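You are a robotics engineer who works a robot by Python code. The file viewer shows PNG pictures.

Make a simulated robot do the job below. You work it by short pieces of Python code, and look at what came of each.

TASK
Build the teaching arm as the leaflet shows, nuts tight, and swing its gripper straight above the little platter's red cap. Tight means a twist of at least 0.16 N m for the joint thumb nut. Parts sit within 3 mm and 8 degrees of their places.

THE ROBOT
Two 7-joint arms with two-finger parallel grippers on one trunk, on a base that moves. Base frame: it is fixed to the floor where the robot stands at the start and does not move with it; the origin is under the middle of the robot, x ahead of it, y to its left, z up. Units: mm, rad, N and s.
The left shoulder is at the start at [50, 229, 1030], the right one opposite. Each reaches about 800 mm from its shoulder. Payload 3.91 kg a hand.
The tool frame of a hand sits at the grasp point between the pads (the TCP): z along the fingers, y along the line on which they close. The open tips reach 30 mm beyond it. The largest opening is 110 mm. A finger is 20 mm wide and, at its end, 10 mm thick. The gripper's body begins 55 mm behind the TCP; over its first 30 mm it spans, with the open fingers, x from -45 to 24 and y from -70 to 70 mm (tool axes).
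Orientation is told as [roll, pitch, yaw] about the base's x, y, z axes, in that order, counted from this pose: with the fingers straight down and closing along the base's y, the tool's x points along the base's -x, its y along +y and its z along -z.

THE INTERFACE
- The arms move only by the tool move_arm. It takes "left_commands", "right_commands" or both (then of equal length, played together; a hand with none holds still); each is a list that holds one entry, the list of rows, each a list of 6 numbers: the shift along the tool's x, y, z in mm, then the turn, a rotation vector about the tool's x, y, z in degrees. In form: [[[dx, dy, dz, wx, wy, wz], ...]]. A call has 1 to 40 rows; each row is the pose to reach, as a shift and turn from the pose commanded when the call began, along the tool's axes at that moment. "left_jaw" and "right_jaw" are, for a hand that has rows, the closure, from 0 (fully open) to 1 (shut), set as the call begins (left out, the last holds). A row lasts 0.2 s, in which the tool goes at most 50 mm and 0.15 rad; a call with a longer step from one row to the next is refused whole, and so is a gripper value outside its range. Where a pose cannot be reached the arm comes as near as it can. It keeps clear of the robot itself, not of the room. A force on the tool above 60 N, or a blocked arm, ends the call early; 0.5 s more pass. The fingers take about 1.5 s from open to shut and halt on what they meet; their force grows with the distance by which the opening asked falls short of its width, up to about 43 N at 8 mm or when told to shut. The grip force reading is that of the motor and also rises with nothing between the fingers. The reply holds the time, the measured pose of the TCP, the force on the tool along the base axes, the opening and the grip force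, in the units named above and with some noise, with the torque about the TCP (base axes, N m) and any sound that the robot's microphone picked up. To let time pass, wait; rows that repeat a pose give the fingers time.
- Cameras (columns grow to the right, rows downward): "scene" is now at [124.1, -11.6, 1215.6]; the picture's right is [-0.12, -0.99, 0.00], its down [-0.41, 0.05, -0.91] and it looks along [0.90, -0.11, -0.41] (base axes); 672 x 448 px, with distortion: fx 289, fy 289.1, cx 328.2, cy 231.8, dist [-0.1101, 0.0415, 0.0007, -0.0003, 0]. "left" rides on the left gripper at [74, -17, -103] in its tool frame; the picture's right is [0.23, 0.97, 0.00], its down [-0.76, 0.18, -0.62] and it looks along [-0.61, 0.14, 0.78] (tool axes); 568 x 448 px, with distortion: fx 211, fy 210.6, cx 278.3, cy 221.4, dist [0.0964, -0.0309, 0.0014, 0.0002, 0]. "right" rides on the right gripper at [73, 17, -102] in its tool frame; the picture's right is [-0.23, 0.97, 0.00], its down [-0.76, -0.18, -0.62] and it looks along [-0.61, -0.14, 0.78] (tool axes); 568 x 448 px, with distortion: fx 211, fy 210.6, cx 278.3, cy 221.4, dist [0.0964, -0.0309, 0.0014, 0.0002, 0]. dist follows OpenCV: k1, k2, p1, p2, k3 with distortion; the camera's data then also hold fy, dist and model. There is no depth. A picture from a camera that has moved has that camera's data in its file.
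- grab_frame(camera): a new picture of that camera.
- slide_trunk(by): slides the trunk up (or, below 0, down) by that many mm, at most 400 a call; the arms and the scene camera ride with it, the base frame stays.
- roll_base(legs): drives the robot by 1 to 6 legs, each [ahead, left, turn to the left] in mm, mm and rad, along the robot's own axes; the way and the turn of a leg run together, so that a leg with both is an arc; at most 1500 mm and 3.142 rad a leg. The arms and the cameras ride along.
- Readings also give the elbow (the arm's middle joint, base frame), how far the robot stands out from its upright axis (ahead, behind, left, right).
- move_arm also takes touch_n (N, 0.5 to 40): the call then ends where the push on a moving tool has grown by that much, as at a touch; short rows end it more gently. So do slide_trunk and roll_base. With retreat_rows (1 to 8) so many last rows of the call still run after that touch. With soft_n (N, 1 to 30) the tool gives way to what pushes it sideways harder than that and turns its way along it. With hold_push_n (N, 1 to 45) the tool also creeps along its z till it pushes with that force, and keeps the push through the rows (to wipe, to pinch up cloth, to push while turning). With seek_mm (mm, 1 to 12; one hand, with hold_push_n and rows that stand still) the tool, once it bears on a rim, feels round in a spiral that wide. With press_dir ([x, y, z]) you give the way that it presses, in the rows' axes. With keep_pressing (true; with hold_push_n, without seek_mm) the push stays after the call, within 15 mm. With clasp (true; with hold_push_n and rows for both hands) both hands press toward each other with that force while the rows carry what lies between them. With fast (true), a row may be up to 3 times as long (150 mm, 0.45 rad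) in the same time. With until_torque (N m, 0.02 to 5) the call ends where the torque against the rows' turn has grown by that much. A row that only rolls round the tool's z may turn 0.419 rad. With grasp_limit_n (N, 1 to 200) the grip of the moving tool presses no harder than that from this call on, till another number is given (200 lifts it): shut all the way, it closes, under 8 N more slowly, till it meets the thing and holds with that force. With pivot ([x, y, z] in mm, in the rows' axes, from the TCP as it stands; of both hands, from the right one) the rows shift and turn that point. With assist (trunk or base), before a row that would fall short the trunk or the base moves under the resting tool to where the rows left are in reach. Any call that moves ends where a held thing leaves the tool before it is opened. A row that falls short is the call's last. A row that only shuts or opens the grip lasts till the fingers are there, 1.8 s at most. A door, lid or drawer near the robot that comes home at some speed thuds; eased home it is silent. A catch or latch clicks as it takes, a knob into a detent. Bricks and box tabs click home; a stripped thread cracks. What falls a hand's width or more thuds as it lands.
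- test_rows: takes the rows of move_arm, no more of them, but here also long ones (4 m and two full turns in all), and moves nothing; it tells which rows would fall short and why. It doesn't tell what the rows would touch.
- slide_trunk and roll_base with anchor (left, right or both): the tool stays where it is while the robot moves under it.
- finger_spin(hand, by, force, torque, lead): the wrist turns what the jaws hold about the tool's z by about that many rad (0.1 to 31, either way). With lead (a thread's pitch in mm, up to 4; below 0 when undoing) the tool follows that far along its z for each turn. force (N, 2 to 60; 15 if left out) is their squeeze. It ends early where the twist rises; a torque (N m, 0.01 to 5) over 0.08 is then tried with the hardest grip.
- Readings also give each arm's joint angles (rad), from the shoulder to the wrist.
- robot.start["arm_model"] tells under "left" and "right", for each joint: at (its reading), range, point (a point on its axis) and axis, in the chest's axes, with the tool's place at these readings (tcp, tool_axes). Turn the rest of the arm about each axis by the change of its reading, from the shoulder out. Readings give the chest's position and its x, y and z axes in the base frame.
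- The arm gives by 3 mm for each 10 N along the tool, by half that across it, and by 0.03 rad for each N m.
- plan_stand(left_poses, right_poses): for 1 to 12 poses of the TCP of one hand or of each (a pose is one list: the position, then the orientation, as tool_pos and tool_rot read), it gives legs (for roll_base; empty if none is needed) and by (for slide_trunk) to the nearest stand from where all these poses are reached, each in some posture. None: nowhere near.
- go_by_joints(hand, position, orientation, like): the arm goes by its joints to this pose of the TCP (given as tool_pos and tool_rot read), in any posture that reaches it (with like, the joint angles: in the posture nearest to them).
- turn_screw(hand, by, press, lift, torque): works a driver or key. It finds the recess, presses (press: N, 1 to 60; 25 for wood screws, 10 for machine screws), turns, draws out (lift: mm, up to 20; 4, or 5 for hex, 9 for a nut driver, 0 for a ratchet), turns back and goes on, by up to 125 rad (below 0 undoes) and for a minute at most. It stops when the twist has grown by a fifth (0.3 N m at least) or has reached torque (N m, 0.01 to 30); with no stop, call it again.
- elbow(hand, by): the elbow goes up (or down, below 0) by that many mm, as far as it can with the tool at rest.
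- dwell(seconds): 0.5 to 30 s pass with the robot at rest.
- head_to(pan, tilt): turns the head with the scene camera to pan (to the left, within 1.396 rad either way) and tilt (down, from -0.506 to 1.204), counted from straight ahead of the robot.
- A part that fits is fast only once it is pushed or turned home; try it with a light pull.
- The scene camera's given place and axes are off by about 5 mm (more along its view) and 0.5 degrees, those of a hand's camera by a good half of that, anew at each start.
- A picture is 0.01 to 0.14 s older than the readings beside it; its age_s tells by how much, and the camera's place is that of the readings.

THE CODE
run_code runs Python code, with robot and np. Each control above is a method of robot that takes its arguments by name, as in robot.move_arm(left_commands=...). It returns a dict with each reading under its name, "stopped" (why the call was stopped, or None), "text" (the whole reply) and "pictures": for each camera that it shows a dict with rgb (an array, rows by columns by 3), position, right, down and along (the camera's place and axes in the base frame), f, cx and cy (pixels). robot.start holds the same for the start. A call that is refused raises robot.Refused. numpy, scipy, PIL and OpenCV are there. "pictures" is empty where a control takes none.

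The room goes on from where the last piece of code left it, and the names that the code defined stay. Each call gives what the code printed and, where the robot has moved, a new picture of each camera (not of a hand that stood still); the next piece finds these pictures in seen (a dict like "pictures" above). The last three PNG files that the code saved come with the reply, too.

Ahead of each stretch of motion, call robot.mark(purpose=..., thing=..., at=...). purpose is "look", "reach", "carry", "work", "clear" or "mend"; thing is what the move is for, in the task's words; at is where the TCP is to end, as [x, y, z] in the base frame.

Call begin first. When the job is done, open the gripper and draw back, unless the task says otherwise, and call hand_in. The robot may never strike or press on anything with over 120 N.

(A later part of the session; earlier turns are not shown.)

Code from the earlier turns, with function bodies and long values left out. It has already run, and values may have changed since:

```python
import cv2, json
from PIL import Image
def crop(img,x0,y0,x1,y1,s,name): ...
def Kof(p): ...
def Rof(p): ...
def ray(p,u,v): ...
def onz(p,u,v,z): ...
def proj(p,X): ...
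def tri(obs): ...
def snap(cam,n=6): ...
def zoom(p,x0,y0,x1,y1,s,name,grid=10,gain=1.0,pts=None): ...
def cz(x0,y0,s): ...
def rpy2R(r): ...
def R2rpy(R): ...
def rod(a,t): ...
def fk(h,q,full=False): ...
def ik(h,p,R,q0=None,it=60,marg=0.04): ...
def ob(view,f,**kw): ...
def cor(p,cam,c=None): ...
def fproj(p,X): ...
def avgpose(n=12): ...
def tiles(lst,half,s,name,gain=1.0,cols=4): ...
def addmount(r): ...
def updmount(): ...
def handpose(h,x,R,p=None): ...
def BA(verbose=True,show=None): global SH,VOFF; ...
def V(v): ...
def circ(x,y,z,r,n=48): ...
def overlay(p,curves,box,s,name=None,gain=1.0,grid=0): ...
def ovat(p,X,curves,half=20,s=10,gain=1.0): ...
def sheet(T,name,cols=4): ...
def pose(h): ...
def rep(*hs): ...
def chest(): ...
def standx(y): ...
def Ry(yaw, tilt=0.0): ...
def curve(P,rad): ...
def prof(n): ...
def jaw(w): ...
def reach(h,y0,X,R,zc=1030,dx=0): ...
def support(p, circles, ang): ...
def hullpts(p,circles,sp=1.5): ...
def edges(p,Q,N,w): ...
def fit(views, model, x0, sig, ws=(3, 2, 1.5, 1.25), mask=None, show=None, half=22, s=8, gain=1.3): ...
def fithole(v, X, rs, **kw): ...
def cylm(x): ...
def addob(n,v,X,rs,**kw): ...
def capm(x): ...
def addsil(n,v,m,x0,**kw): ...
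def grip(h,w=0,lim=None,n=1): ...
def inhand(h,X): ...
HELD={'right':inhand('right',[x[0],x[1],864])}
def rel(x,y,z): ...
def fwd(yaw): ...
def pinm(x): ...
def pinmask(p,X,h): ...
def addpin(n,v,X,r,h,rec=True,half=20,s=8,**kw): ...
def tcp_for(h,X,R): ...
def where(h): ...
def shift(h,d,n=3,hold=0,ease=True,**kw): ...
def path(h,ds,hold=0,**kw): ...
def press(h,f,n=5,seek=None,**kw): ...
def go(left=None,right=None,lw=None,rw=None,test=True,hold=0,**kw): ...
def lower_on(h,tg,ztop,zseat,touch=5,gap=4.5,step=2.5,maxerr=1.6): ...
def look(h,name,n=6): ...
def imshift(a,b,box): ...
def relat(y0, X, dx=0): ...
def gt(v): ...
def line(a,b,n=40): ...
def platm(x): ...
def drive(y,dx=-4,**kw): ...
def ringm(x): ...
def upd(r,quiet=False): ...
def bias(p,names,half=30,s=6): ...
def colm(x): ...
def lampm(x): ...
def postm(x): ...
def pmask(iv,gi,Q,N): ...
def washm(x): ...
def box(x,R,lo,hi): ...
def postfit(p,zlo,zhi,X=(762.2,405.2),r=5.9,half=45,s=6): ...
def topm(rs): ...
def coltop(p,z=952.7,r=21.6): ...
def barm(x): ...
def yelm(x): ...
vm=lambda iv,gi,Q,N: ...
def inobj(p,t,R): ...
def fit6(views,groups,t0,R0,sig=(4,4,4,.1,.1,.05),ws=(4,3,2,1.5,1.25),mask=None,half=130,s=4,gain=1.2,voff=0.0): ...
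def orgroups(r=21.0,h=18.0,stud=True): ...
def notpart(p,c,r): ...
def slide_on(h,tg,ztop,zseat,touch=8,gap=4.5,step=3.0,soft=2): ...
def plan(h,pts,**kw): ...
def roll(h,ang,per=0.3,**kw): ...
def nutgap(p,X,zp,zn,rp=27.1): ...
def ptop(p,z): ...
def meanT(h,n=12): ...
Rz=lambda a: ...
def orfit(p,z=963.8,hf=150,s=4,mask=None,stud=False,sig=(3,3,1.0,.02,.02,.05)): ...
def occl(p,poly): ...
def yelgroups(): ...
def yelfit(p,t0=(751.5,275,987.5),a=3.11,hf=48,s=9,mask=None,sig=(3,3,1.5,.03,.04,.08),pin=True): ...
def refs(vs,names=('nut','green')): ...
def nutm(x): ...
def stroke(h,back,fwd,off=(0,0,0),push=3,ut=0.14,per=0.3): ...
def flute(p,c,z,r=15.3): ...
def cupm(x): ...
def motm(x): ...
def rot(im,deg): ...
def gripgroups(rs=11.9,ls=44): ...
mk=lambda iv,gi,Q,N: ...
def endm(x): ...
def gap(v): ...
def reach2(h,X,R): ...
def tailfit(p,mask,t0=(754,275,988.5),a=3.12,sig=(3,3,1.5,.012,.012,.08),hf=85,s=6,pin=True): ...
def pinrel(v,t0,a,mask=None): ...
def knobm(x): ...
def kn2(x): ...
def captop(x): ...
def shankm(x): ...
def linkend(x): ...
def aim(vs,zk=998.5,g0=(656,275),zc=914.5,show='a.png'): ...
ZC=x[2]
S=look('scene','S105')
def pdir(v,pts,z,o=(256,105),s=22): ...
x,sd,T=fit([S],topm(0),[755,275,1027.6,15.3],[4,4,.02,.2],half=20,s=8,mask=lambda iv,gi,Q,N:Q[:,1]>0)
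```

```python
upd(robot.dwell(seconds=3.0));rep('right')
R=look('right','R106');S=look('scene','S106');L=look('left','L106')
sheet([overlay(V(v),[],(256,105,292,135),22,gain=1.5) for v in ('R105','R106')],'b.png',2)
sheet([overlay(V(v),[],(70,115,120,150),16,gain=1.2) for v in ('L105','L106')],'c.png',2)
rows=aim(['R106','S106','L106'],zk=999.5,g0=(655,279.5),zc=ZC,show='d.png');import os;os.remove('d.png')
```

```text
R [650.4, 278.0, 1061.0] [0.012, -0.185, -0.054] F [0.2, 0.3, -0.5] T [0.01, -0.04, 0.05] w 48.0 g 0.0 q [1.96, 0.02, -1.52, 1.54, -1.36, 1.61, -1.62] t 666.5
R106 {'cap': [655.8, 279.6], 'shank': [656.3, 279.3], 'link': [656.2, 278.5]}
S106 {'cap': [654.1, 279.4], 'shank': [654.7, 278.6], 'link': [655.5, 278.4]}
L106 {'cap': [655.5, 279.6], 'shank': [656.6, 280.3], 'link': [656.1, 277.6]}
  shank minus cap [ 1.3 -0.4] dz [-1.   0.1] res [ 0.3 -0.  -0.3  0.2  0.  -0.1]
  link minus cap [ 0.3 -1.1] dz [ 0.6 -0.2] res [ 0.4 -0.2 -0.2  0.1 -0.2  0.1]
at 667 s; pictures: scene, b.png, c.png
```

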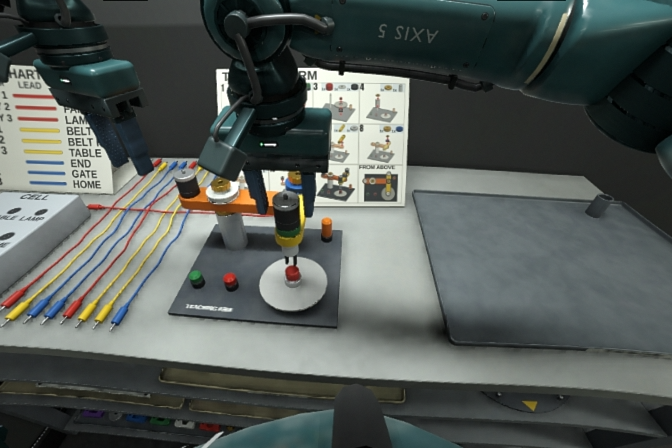

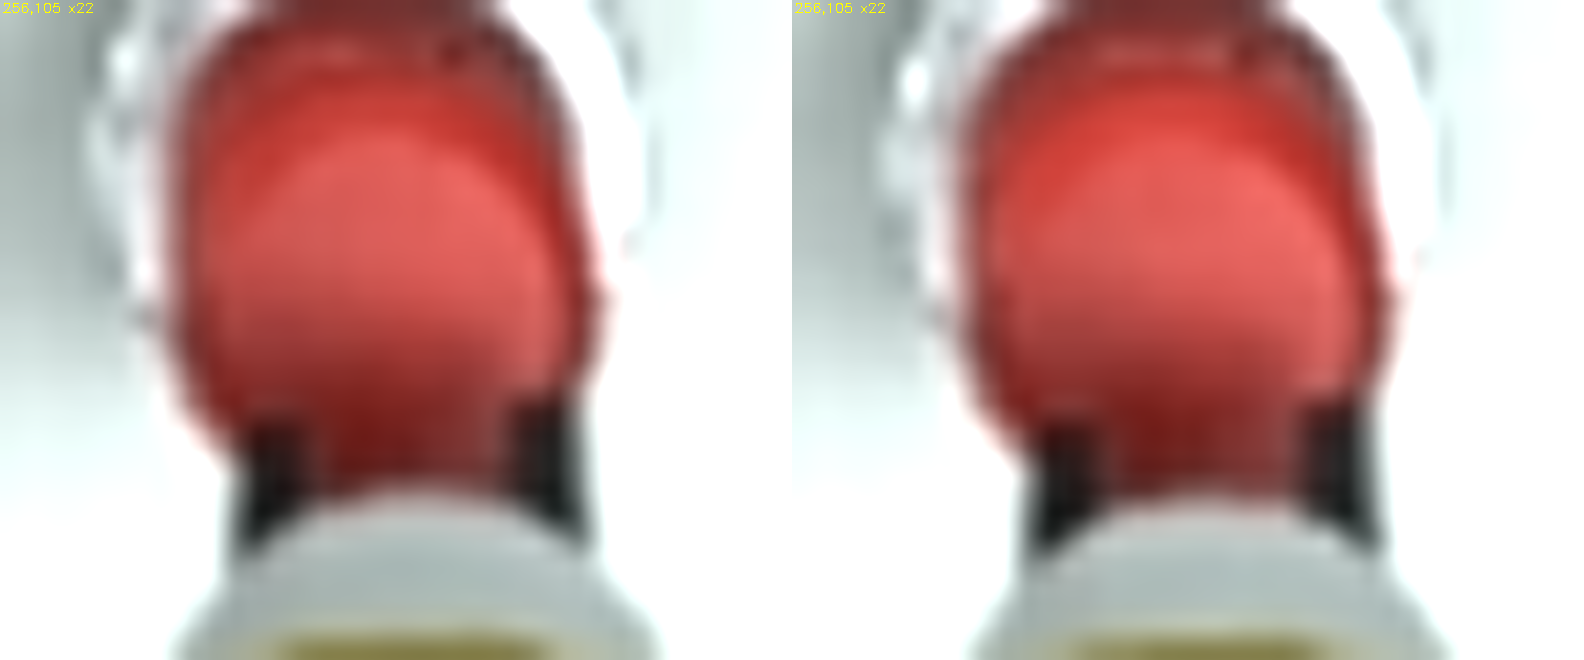

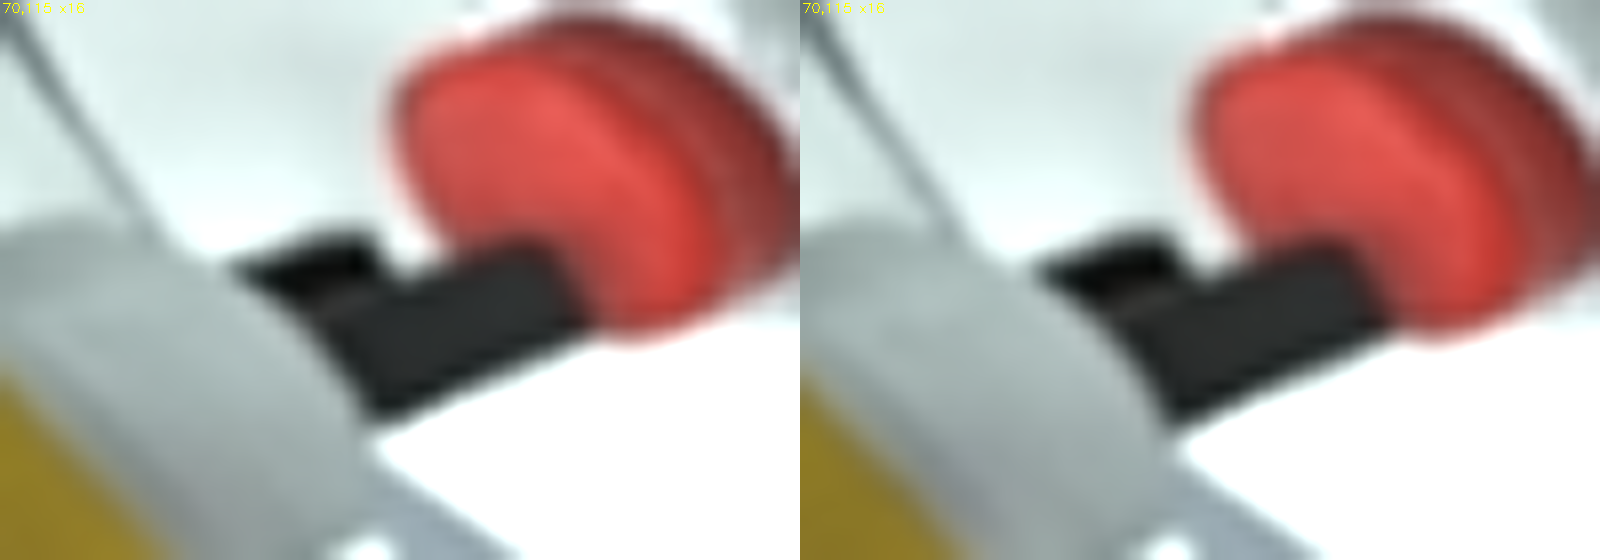

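```python
gG=[g for g in motm([0,0,0,16.35,40.6])]
tb,Rb,sd,T2,vo=fit6([R,S],gG,np.array([655,278,1013.]),np.eye(3),sig=(2,2,1,.04,.04,.001),half=36,s=9,voff=1.5);print('motor',tb.round(1),Rb[:,2].round(3),sd.round(3),vo.round(1))
mid=tb+Rb[:,2]*29;o=inhand('right',mid);print('in hand',o.round(1));Image.fromarray(np.hstack(T2)).save('a.png')
assert abs(o[1])<3
robot.mark(purpose='mend',thing='gripper of the teaching arm',at=[650.4,278,1061])
r=upd(robot.move_arm(right_commands=[[[0,float(o[1]+0.2),0,0,0,0]]*6],right_jaw=1.0,grasp_limit_n=9));rep('right')
R=look('right','R107');L=look('left','L107')
sheet([overlay(V(v),[],(256,105,292,135),22,gain=1.5) for v in ('R106','R107')],'b.png',2)
sheet([overlay(V(v),[],(70,115,120,150),16,gain=1.2) for v in ('L106','L107')],'c.png',2)
```

```text
motor [ 653.5  278.1 1013.8] [-0.041 -0.019  0.999] [0.3   0.135 0.334 0.005 0.009 0.001] [ 0.   0.   0.  -1.3 -1.1  0.7]
in hand [ 1.4 -0.5 18.3]
R [650.4, 277.9, 1061.1] [0.012, -0.185, -0.054] F [-0.2, 0.5, -0.1] T [0.05, 0.01, 0.0] w 33.5 g 6.6 q [1.96, 0.02, -1.52, 1.54, -1.36, 1.61, -1.62] t 668.9
at 669 s; pictures: scene, right, a.png, b.png, c.png
```

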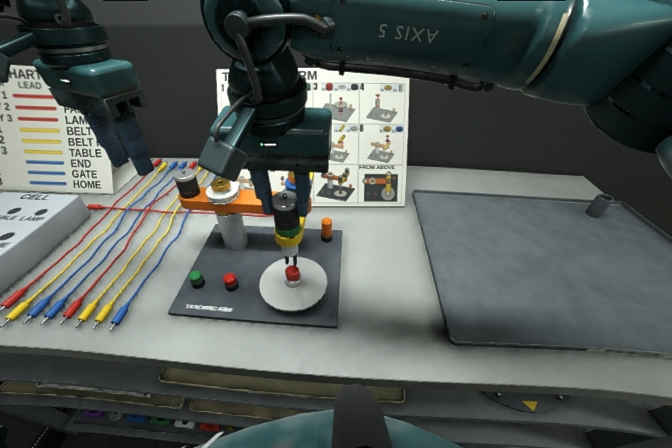

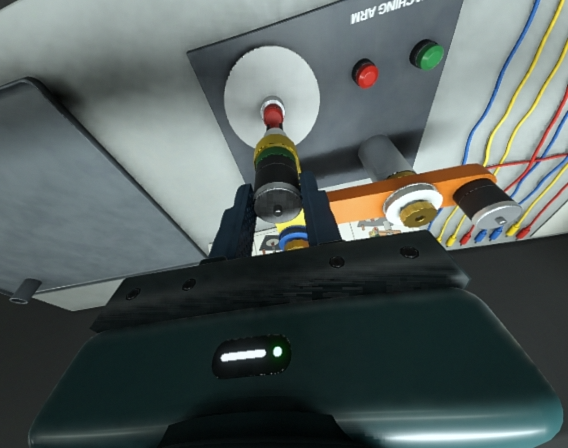

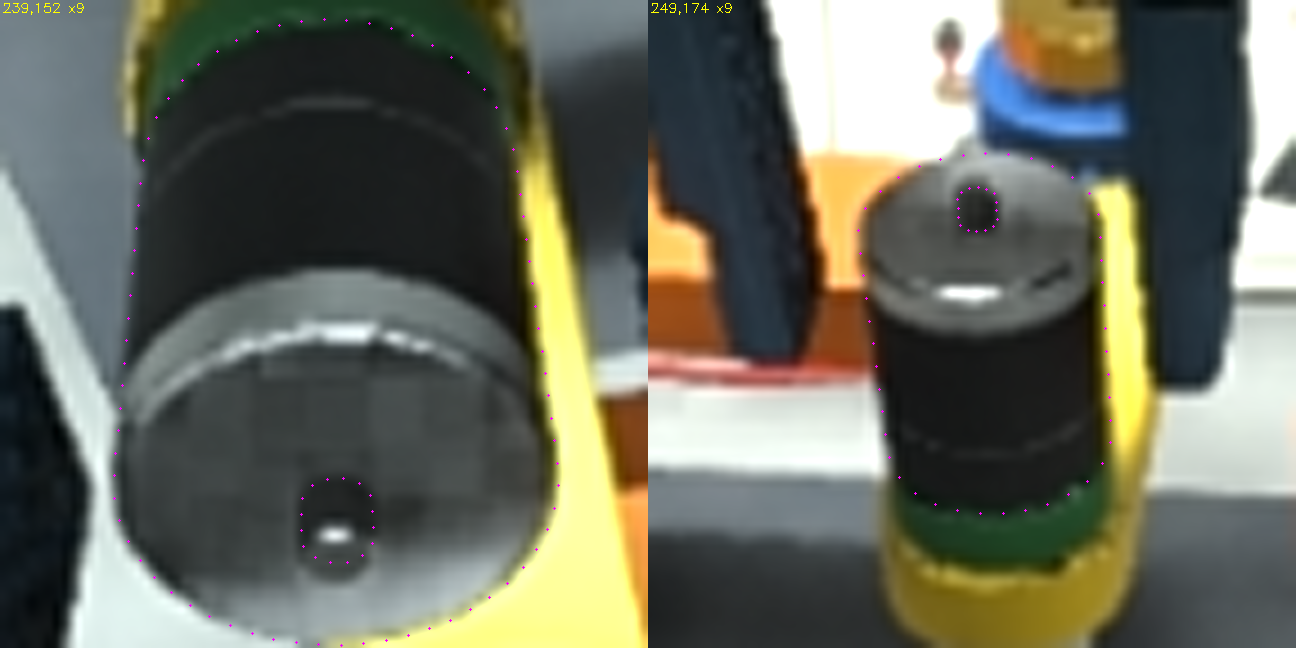

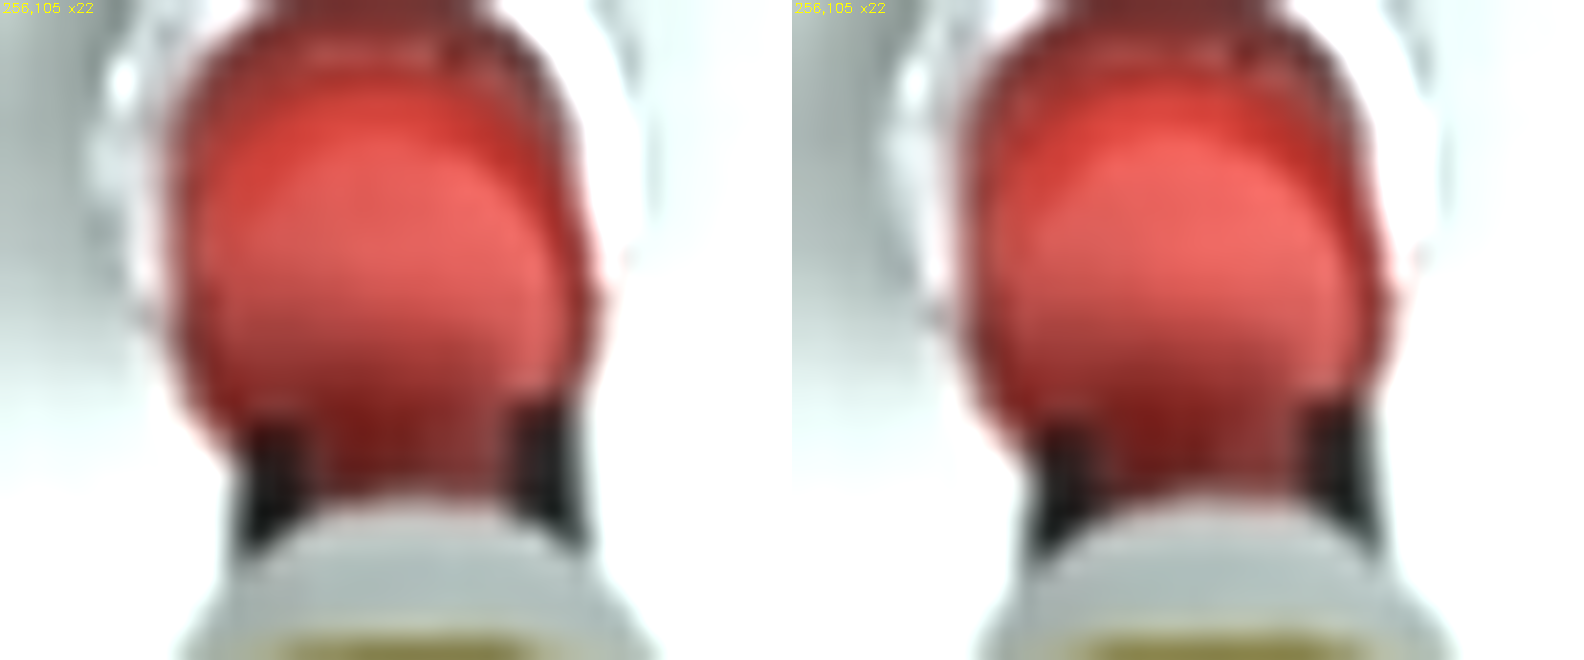

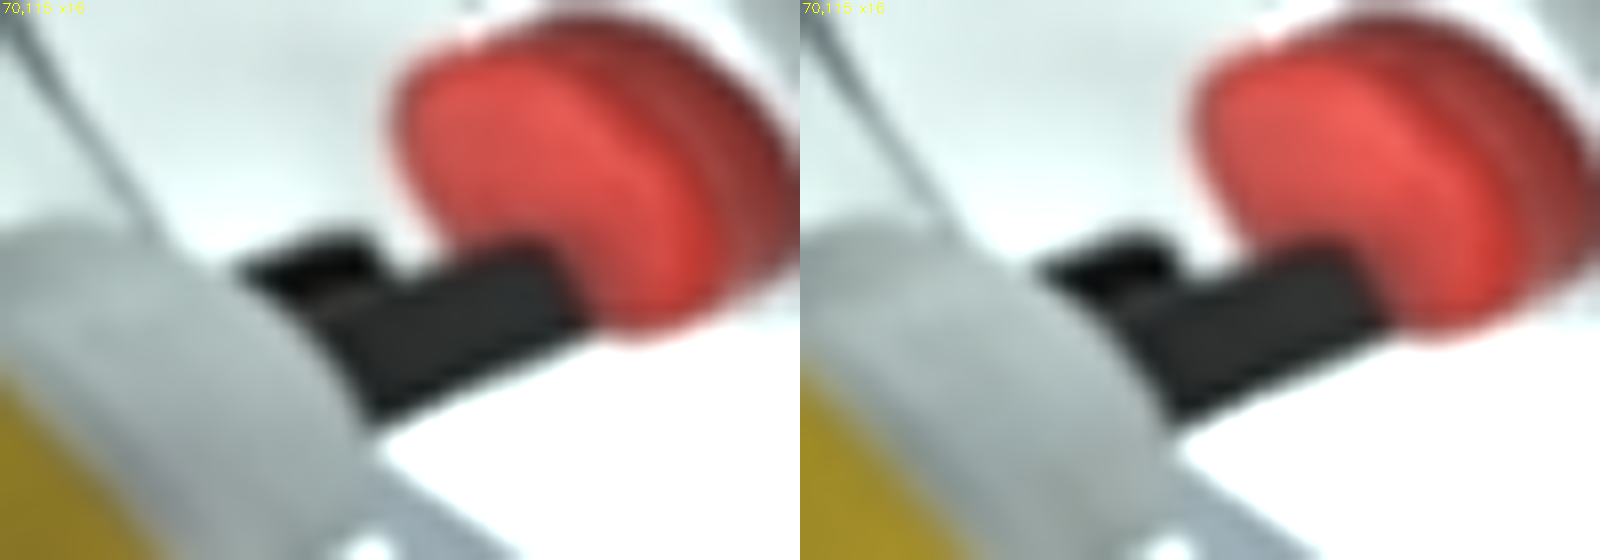

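```python
xr,Rr=pose('right');axl=np.array([-0.03,-0.019,1]);axl/=np.linalg.norm(axl);axt=Rr.T@axl;d=Rr.T@np.array([-0.6,0.6,0]);u=prof(5)
rows=[[*map(float,d*k),*map(float,np.degrees(0.19*k)*axt)] for k in u];rows+=[rows[-1]]
upd(robot.move_arm(right_commands=[rows],pivot=[float(v) for v in inhand('right',tb)]));rep('right')
robot.mark(purpose='clear',thing='last motor',at=[640,279,1120])
grip('right',48)
R=look('right','R108');S=look('scene','S108');L=look('left','L108')
sheet([overlay(V(v),[],(256,105,292,135),22,gain=1.5) for v in ('R107','R108')],'b.png',2)
sheet([overlay(V(v),[],(70,115,120,150),16,gain=1.2) for v in ('L107','L108')],'c.png',2)
rows=aim(['R108','S108','L108'],zk=999.5,g0=(655,279.5),zc=ZC,show='a.png')
```

```text
R [648.8, 279.9, 1062.3] [0.005, -0.19, 0.142] F [-0.1, 0.4, -0.3] T [0.03, 0.0, -0.05] w 33.5 g 6.6 q [1.95, 0.04, -1.51, 1.56, -1.38, 1.6, -1.8] t 670.3
R [648.6, 277.6, 1061.2] [0.005, -0.19, 0.144] F [1.0, 0.7, 0.5] T [-0.01, 0.02, -0.02] w 47.9 g 0.1 q [1.95, 0.04, -1.5, 1.57, -1.38, 1.6, -1.8] t 670.9
R108 {'cap': [654.9, 278.3], 'shank': [654.4, 280.0], 'link': [655.3, 279.0]}
S108 {'cap': [654.3, 279.5], 'shank': [653.7, 281.0], 'link': [655.1, 280.3]}
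L108 {'cap': [655.5, 279.7], 'shank': [655.4, 282.0], 'link': [655.8, 279.5]}
  shank minus cap [-0.   1.6] dz [-0.6  0.1] res [ 0.1 -0.1 -0.1  0.1 -0.  -0. ]
  link minus cap [0.1 0.6] dz [ 0.6 -0.1] res [ 0.1 -0.1 -0.   0.1 -0.1  0. ]
at 671 s; pictures: scene, right, b.png, c.png, a.png
```

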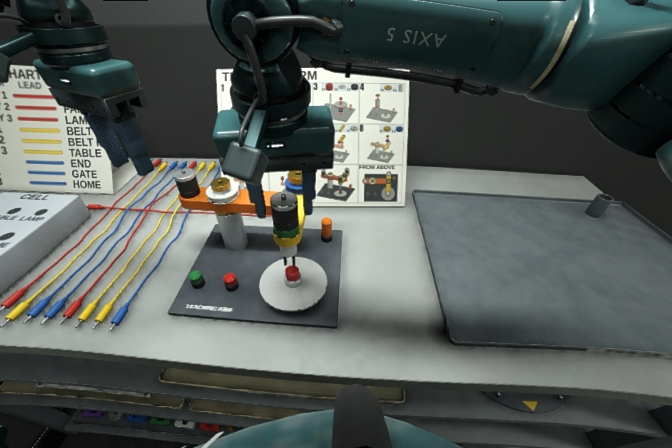

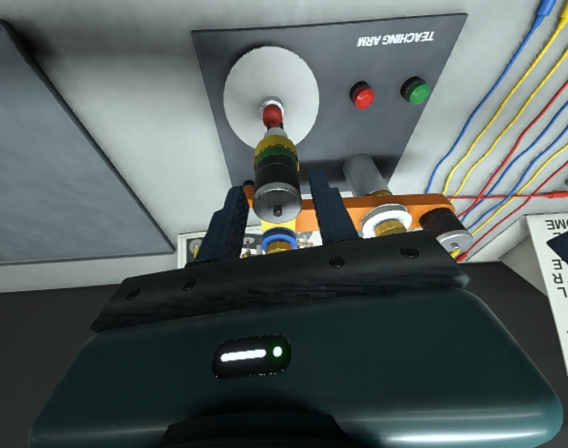

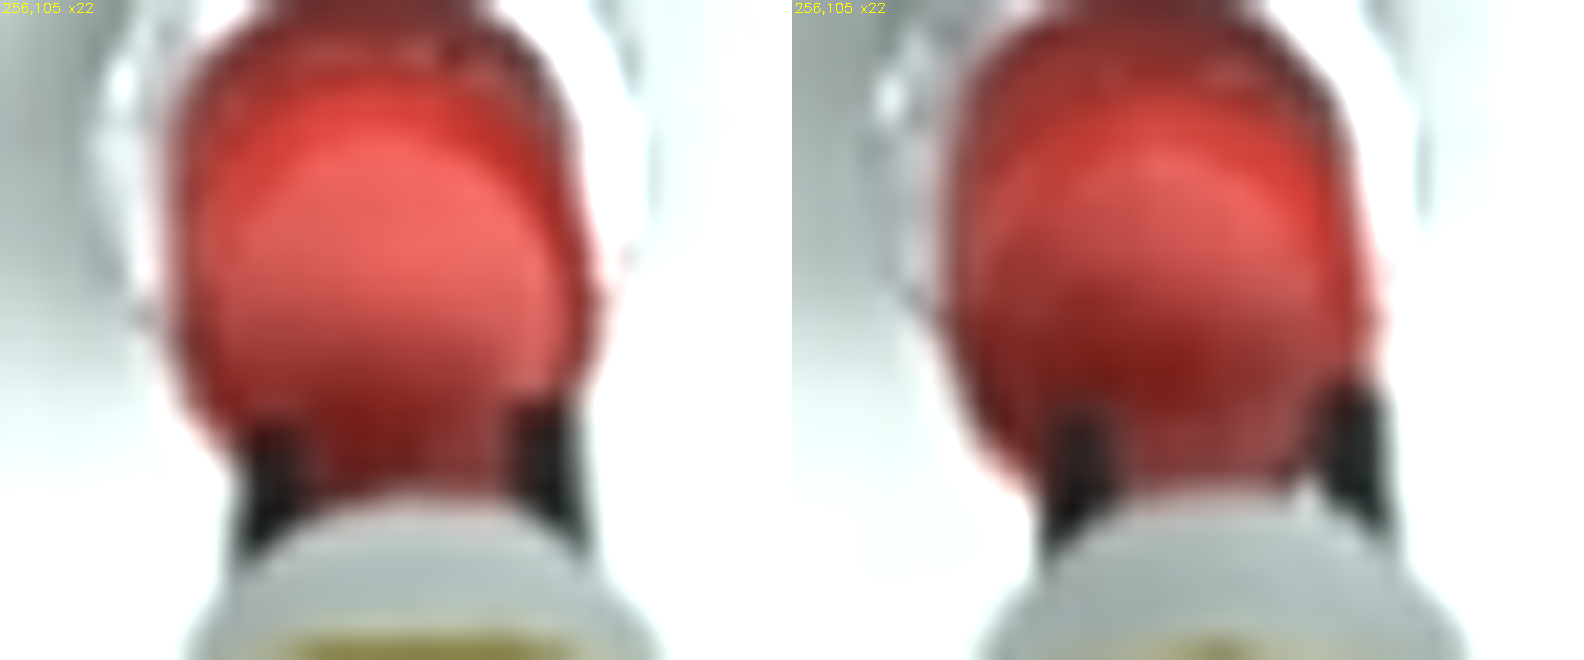

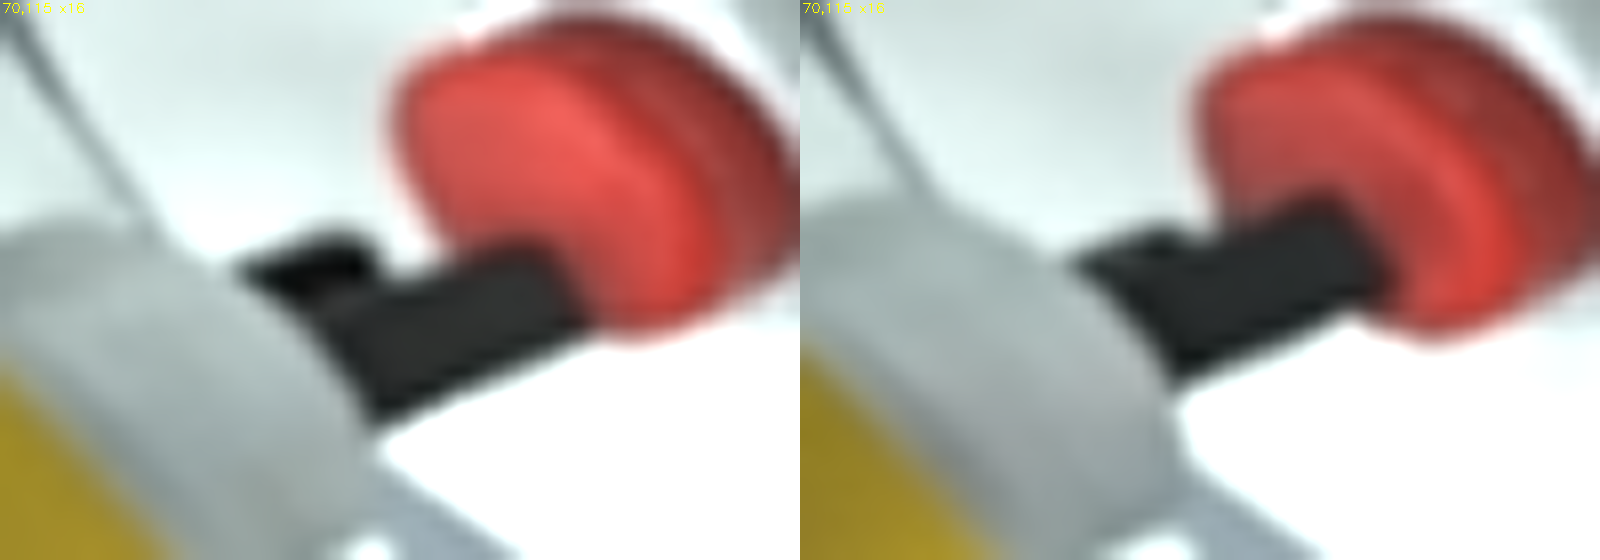

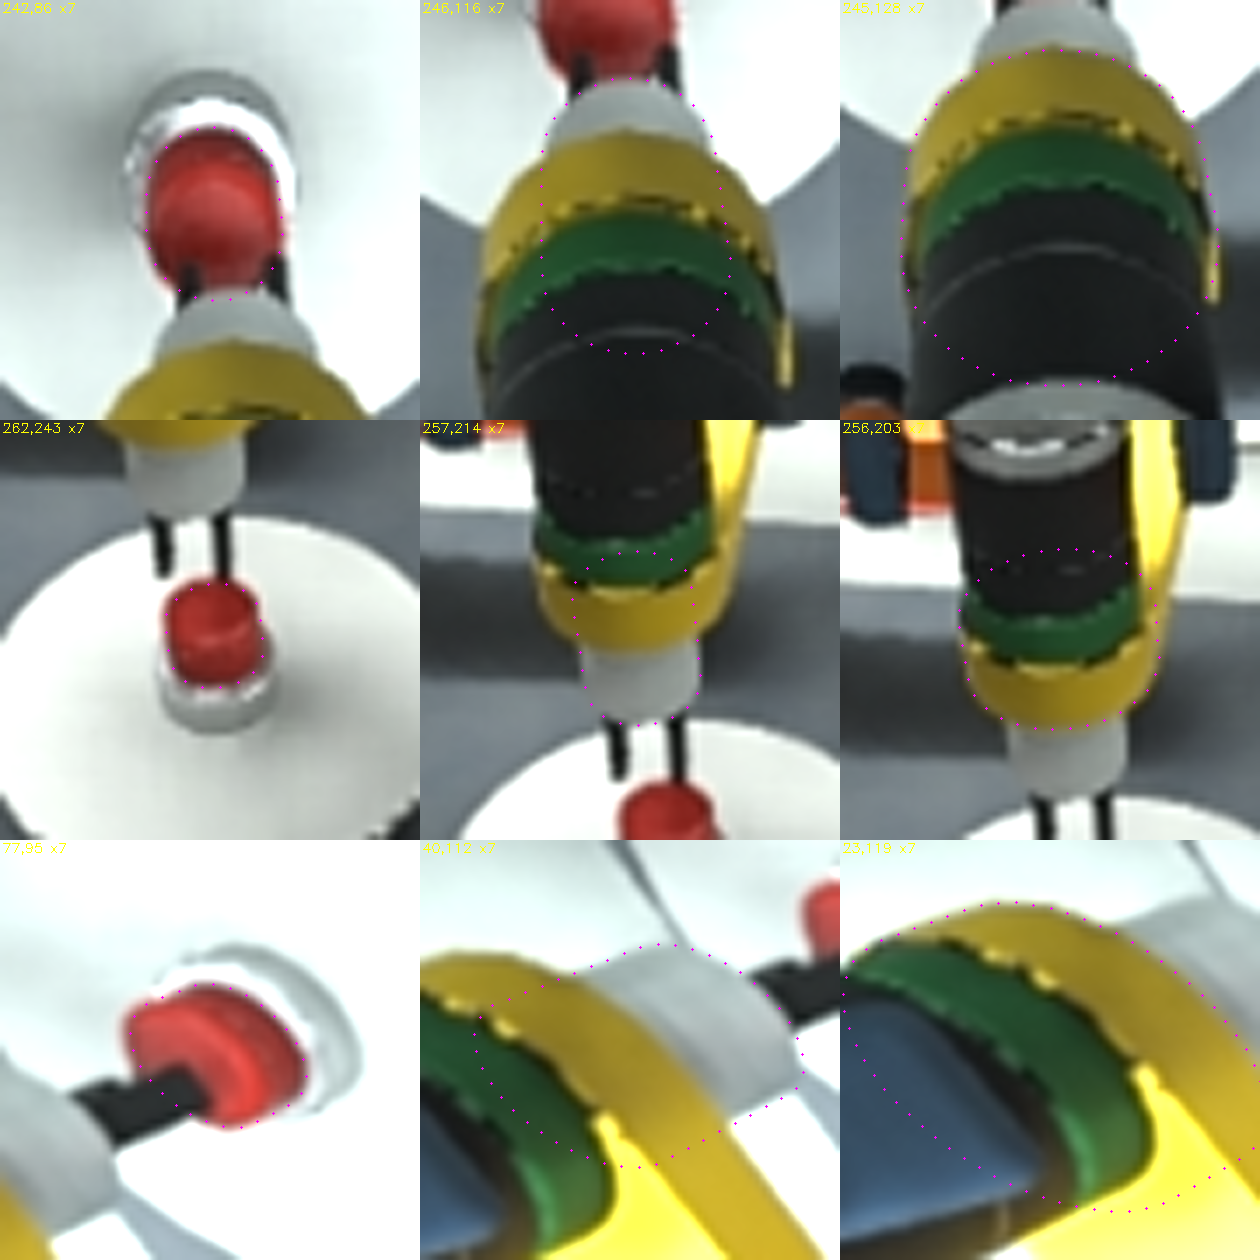

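```python
pdir('R108',[(293,405),(558,382)],931);pdir('L108',[(360,228),(535,190)],931,(70,115),16)
for v in ('R108','L108','S108'): print(v,rows[v]['cap'].round(1))
Image.fromarray(overlay(S,[circ(*rows['S108']['cap'][:2],931,6.5,24)],(272,245,308,275),22,gain=1.2)).save('a.png')
```

```text
R108 dir deg 89.0 sep 12.4 mid [651.6 281.  931. ]
L108 dir deg 89.8 sep 14.2 mid [652.7 283.5 931. ]
R108 [654.9 278.3 916.2]
L108 [655.5 279.7 916.2]
S108 [654.3 279.5 916.2]
at 671 s; pictures: a.png
```

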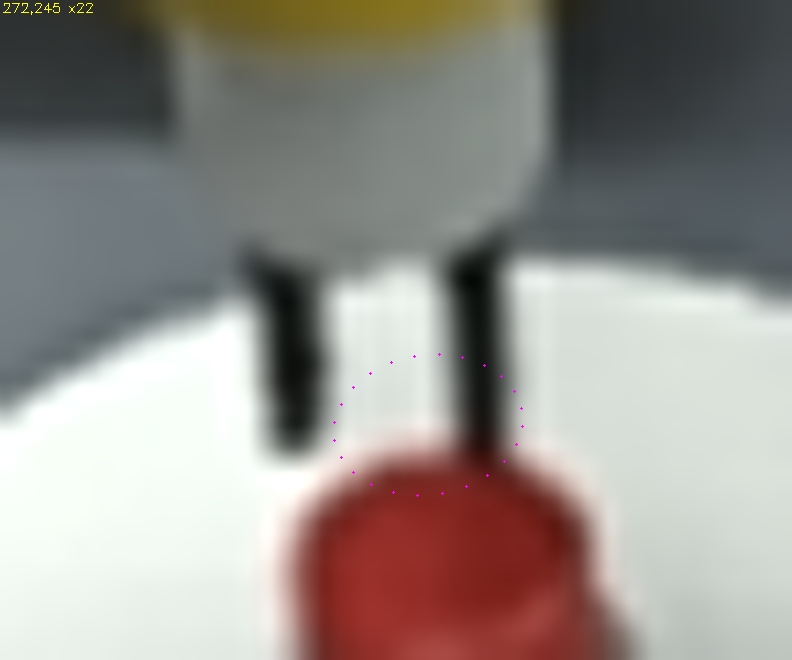

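```python
tb,Rb,sd,T2,vo=fit6([R,S],gG,np.array([653.5,279,1013.5]),np.eye(3),sig=(2,2,1,.04,.04,.001),half=36,s=9,voff=1.5);o=inhand('right',tb+Rb[:,2]*29);print('motor',tb.round(1),Rb[:,2].round(3),'in hand',o.round(1))
assert abs(o[1])<3
robot.mark(purpose='work',thing='gripper of the teaching arm above the red cap',at=[648.8,277,1061])
r=upd(robot.move_arm(right_commands=[[[0,float(o[1]+0.2),0,0,0,0]]*6],right_jaw=1.0,grasp_limit_n=9));rep('right')
path('right',[[0.1,-0.7,0],[0.2,-1.4,0]],hold=1)
R=look('right','R109');S=look('scene','S109');L=look('left','L109')
rows=aim(['R109','S109','L109'],zk=999.5,g0=(655,279),zc=ZC,show='b.png')
Image.fromarray(overlay(S,[circ(*rows['S109']['cap'][:2],931,6.5,24)],(272,245,308,275),22,gain=1.2)).save('a.png')
```

```text
motor [ 651.9  279.1 1013.7] [-0.012 -0.032  0.999] in hand [ 0.6  0.1 18.7]
R [648.8, 277.6, 1061.4] [0.007, -0.186, 0.141] F [-0.1, 0.5, 0.4] T [0.01, -0.03, -0.02] w 33.5 g 12.0 q [1.94, 0.04, -1.5, 1.56, -1.38, 1.6, -1.81] t 673.3
R [648.1, 277.0, 1062.5] [0.008, -0.186, 0.141] F [0.0, -0.1, -0.9] T [0.03, -0.02, 0.01] w 33.5 g 11.5 q [1.94, 0.04, -1.5, 1.56, -1.38, 1.6, -1.81] t 674.0
R109 {'cap': [655.1, 278.7], 'shank': [654.4, 279.5], 'link': [655.3, 278.7]}
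S109 {'cap': [654.1, 279.4], 'shank': [653.6, 280.1], 'link': [655.2, 279.7]}
L109 {'cap': [655.5, 279.6], 'shank': [655.2, 281.1], 'link': [655.6, 278.6]}
  shank minus cap [-0.2  0.9] dz [-0.5  0. ] res [ 0.2  0.1 -0.2 -0.   0.  -0.1]
  link minus cap [-0.1  0.1] dz [ 0.7 -0.2] res [ 0.2  0.1 -0.1 -0.1 -0.1 -0. ]
at 674 s; pictures: scene, right, b.png, a.png
```

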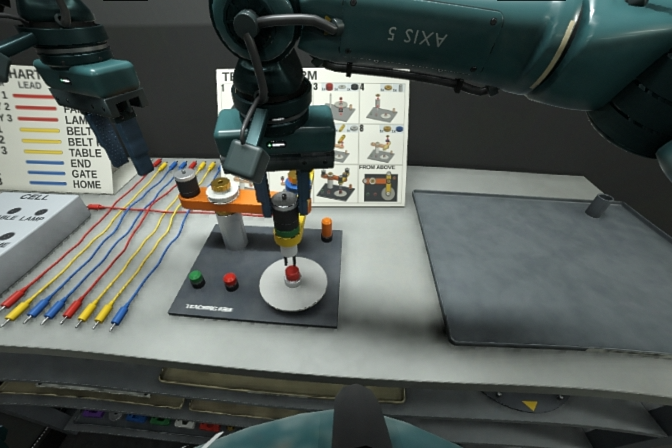

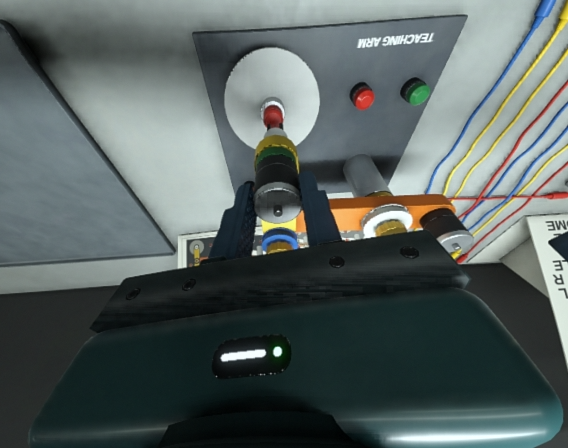

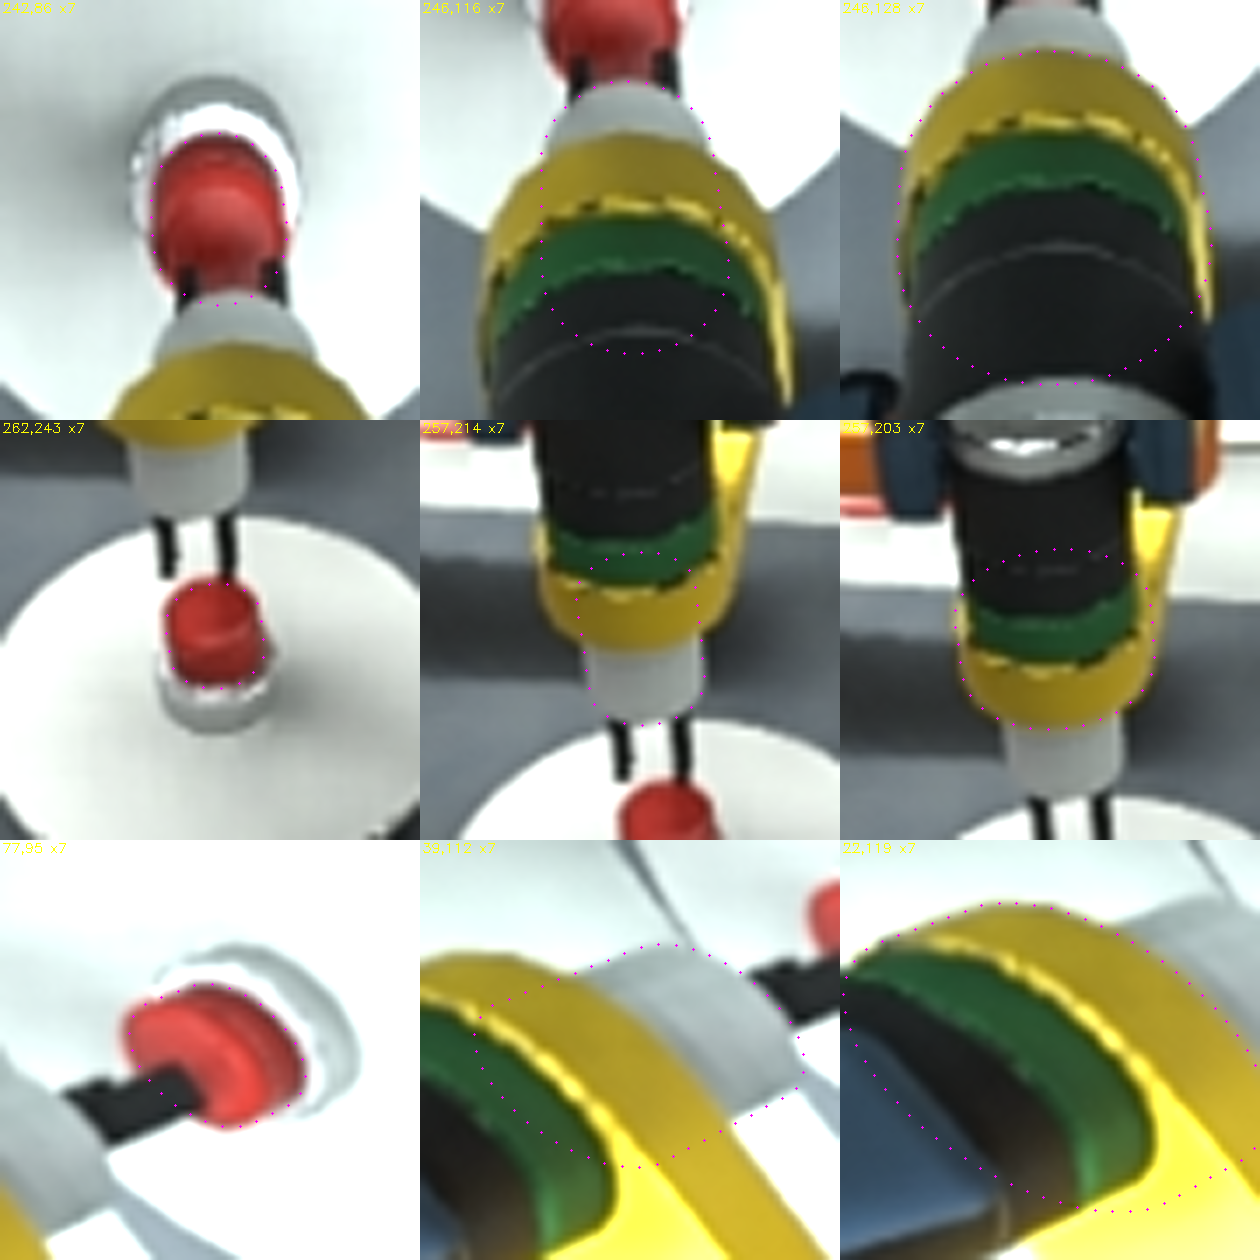

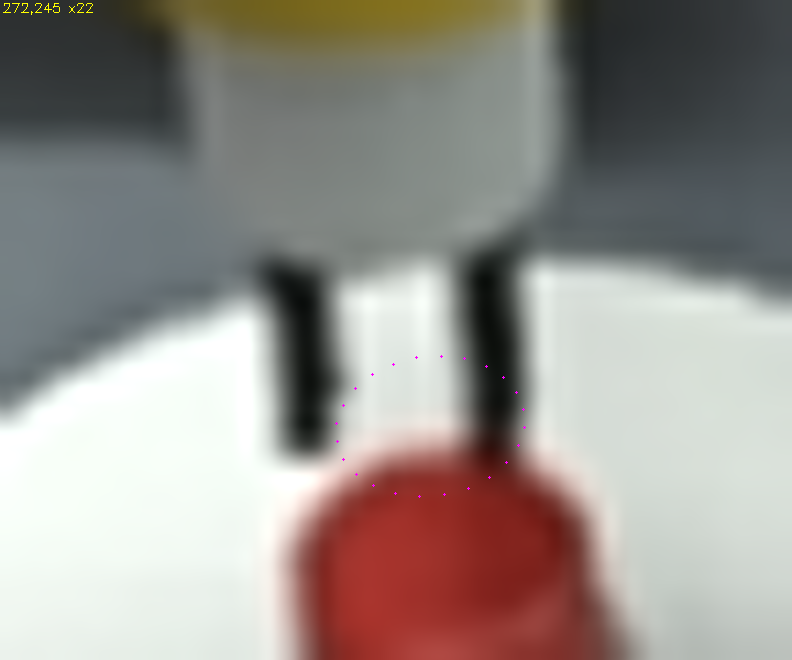

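```python
path('right',[[0.1,-0.5,0],[0.2,-1.0,0]],hold=1)
robot.mark(purpose='clear',thing='teaching arm',at=[570,60,1130])
grip('right',50,200);xr,_=pose('right')
go(right=dict(pts=[xr+[-6,0,62],[570,60,1135]],R=Ry(0.3,0.1),rad=30,step=30,turn=(0.35,1)),left=dict(pts=[[630,520,1125]],step=14,delay=3),rw=70,lw=70)
R=look('right','R110');S=look('scene','S110');L=look('left','L110')
Image.fromarray(overlay(S,[],(160,130,350,335),6,gain=1.1)).save('a.png')
Image.fromarray(cv2.resize(np.hstack([L['rgb'],R['rgb']]).astype(np.uint8),None,fx=1.7,fy=1.7,interpolation=cv2.INTER_CUBIC)).save('c.png')
```

```text
R [648.8, 276.4, 1063.1] [0.008, -0.186, 0.141] F [0.9, 0.4, 0.1] T [0.04, -0.03, 0.03] w 33.5 g 11.6 q [1.94, 0.04, -1.5, 1.56, -1.38, 1.6, -1.81] t 674.7
R [648.9, 276.3, 1063.1] [0.008, -0.186, 0.141] F [-0.1, 0.3, -0.1] T [-0.02, -0.01, 0.0] w 50.4 g 0.1 q [1.94, 0.04, -1.5, 1.56, -1.38, 1.6, -1.81] t 675.5
L [629.1, 520.0, 1125.1] [-0.005, -0.01, -0.444] F [0.2, -0.3, 0.3] T [-0.02, 0.01, 0.02] w 70.2 g 0.1 q [2.14, 1.18, -1.53, 1.89, -1.16, 2.01, -2.71] t 678.4
R [568.1, 60.6, 1135.4] [0.002, -0.105, 0.296] F [-0.1, 0.0, 0.0] T [-0.02, -0.03, 0.0] w 69.1 g 0.1 q [2.06, 0.73, -1.33, 2.04, -1.05, 1.83, -2.08] t 678.4
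at 678 s; pictures: scene, right, left, a.png, c.png
```

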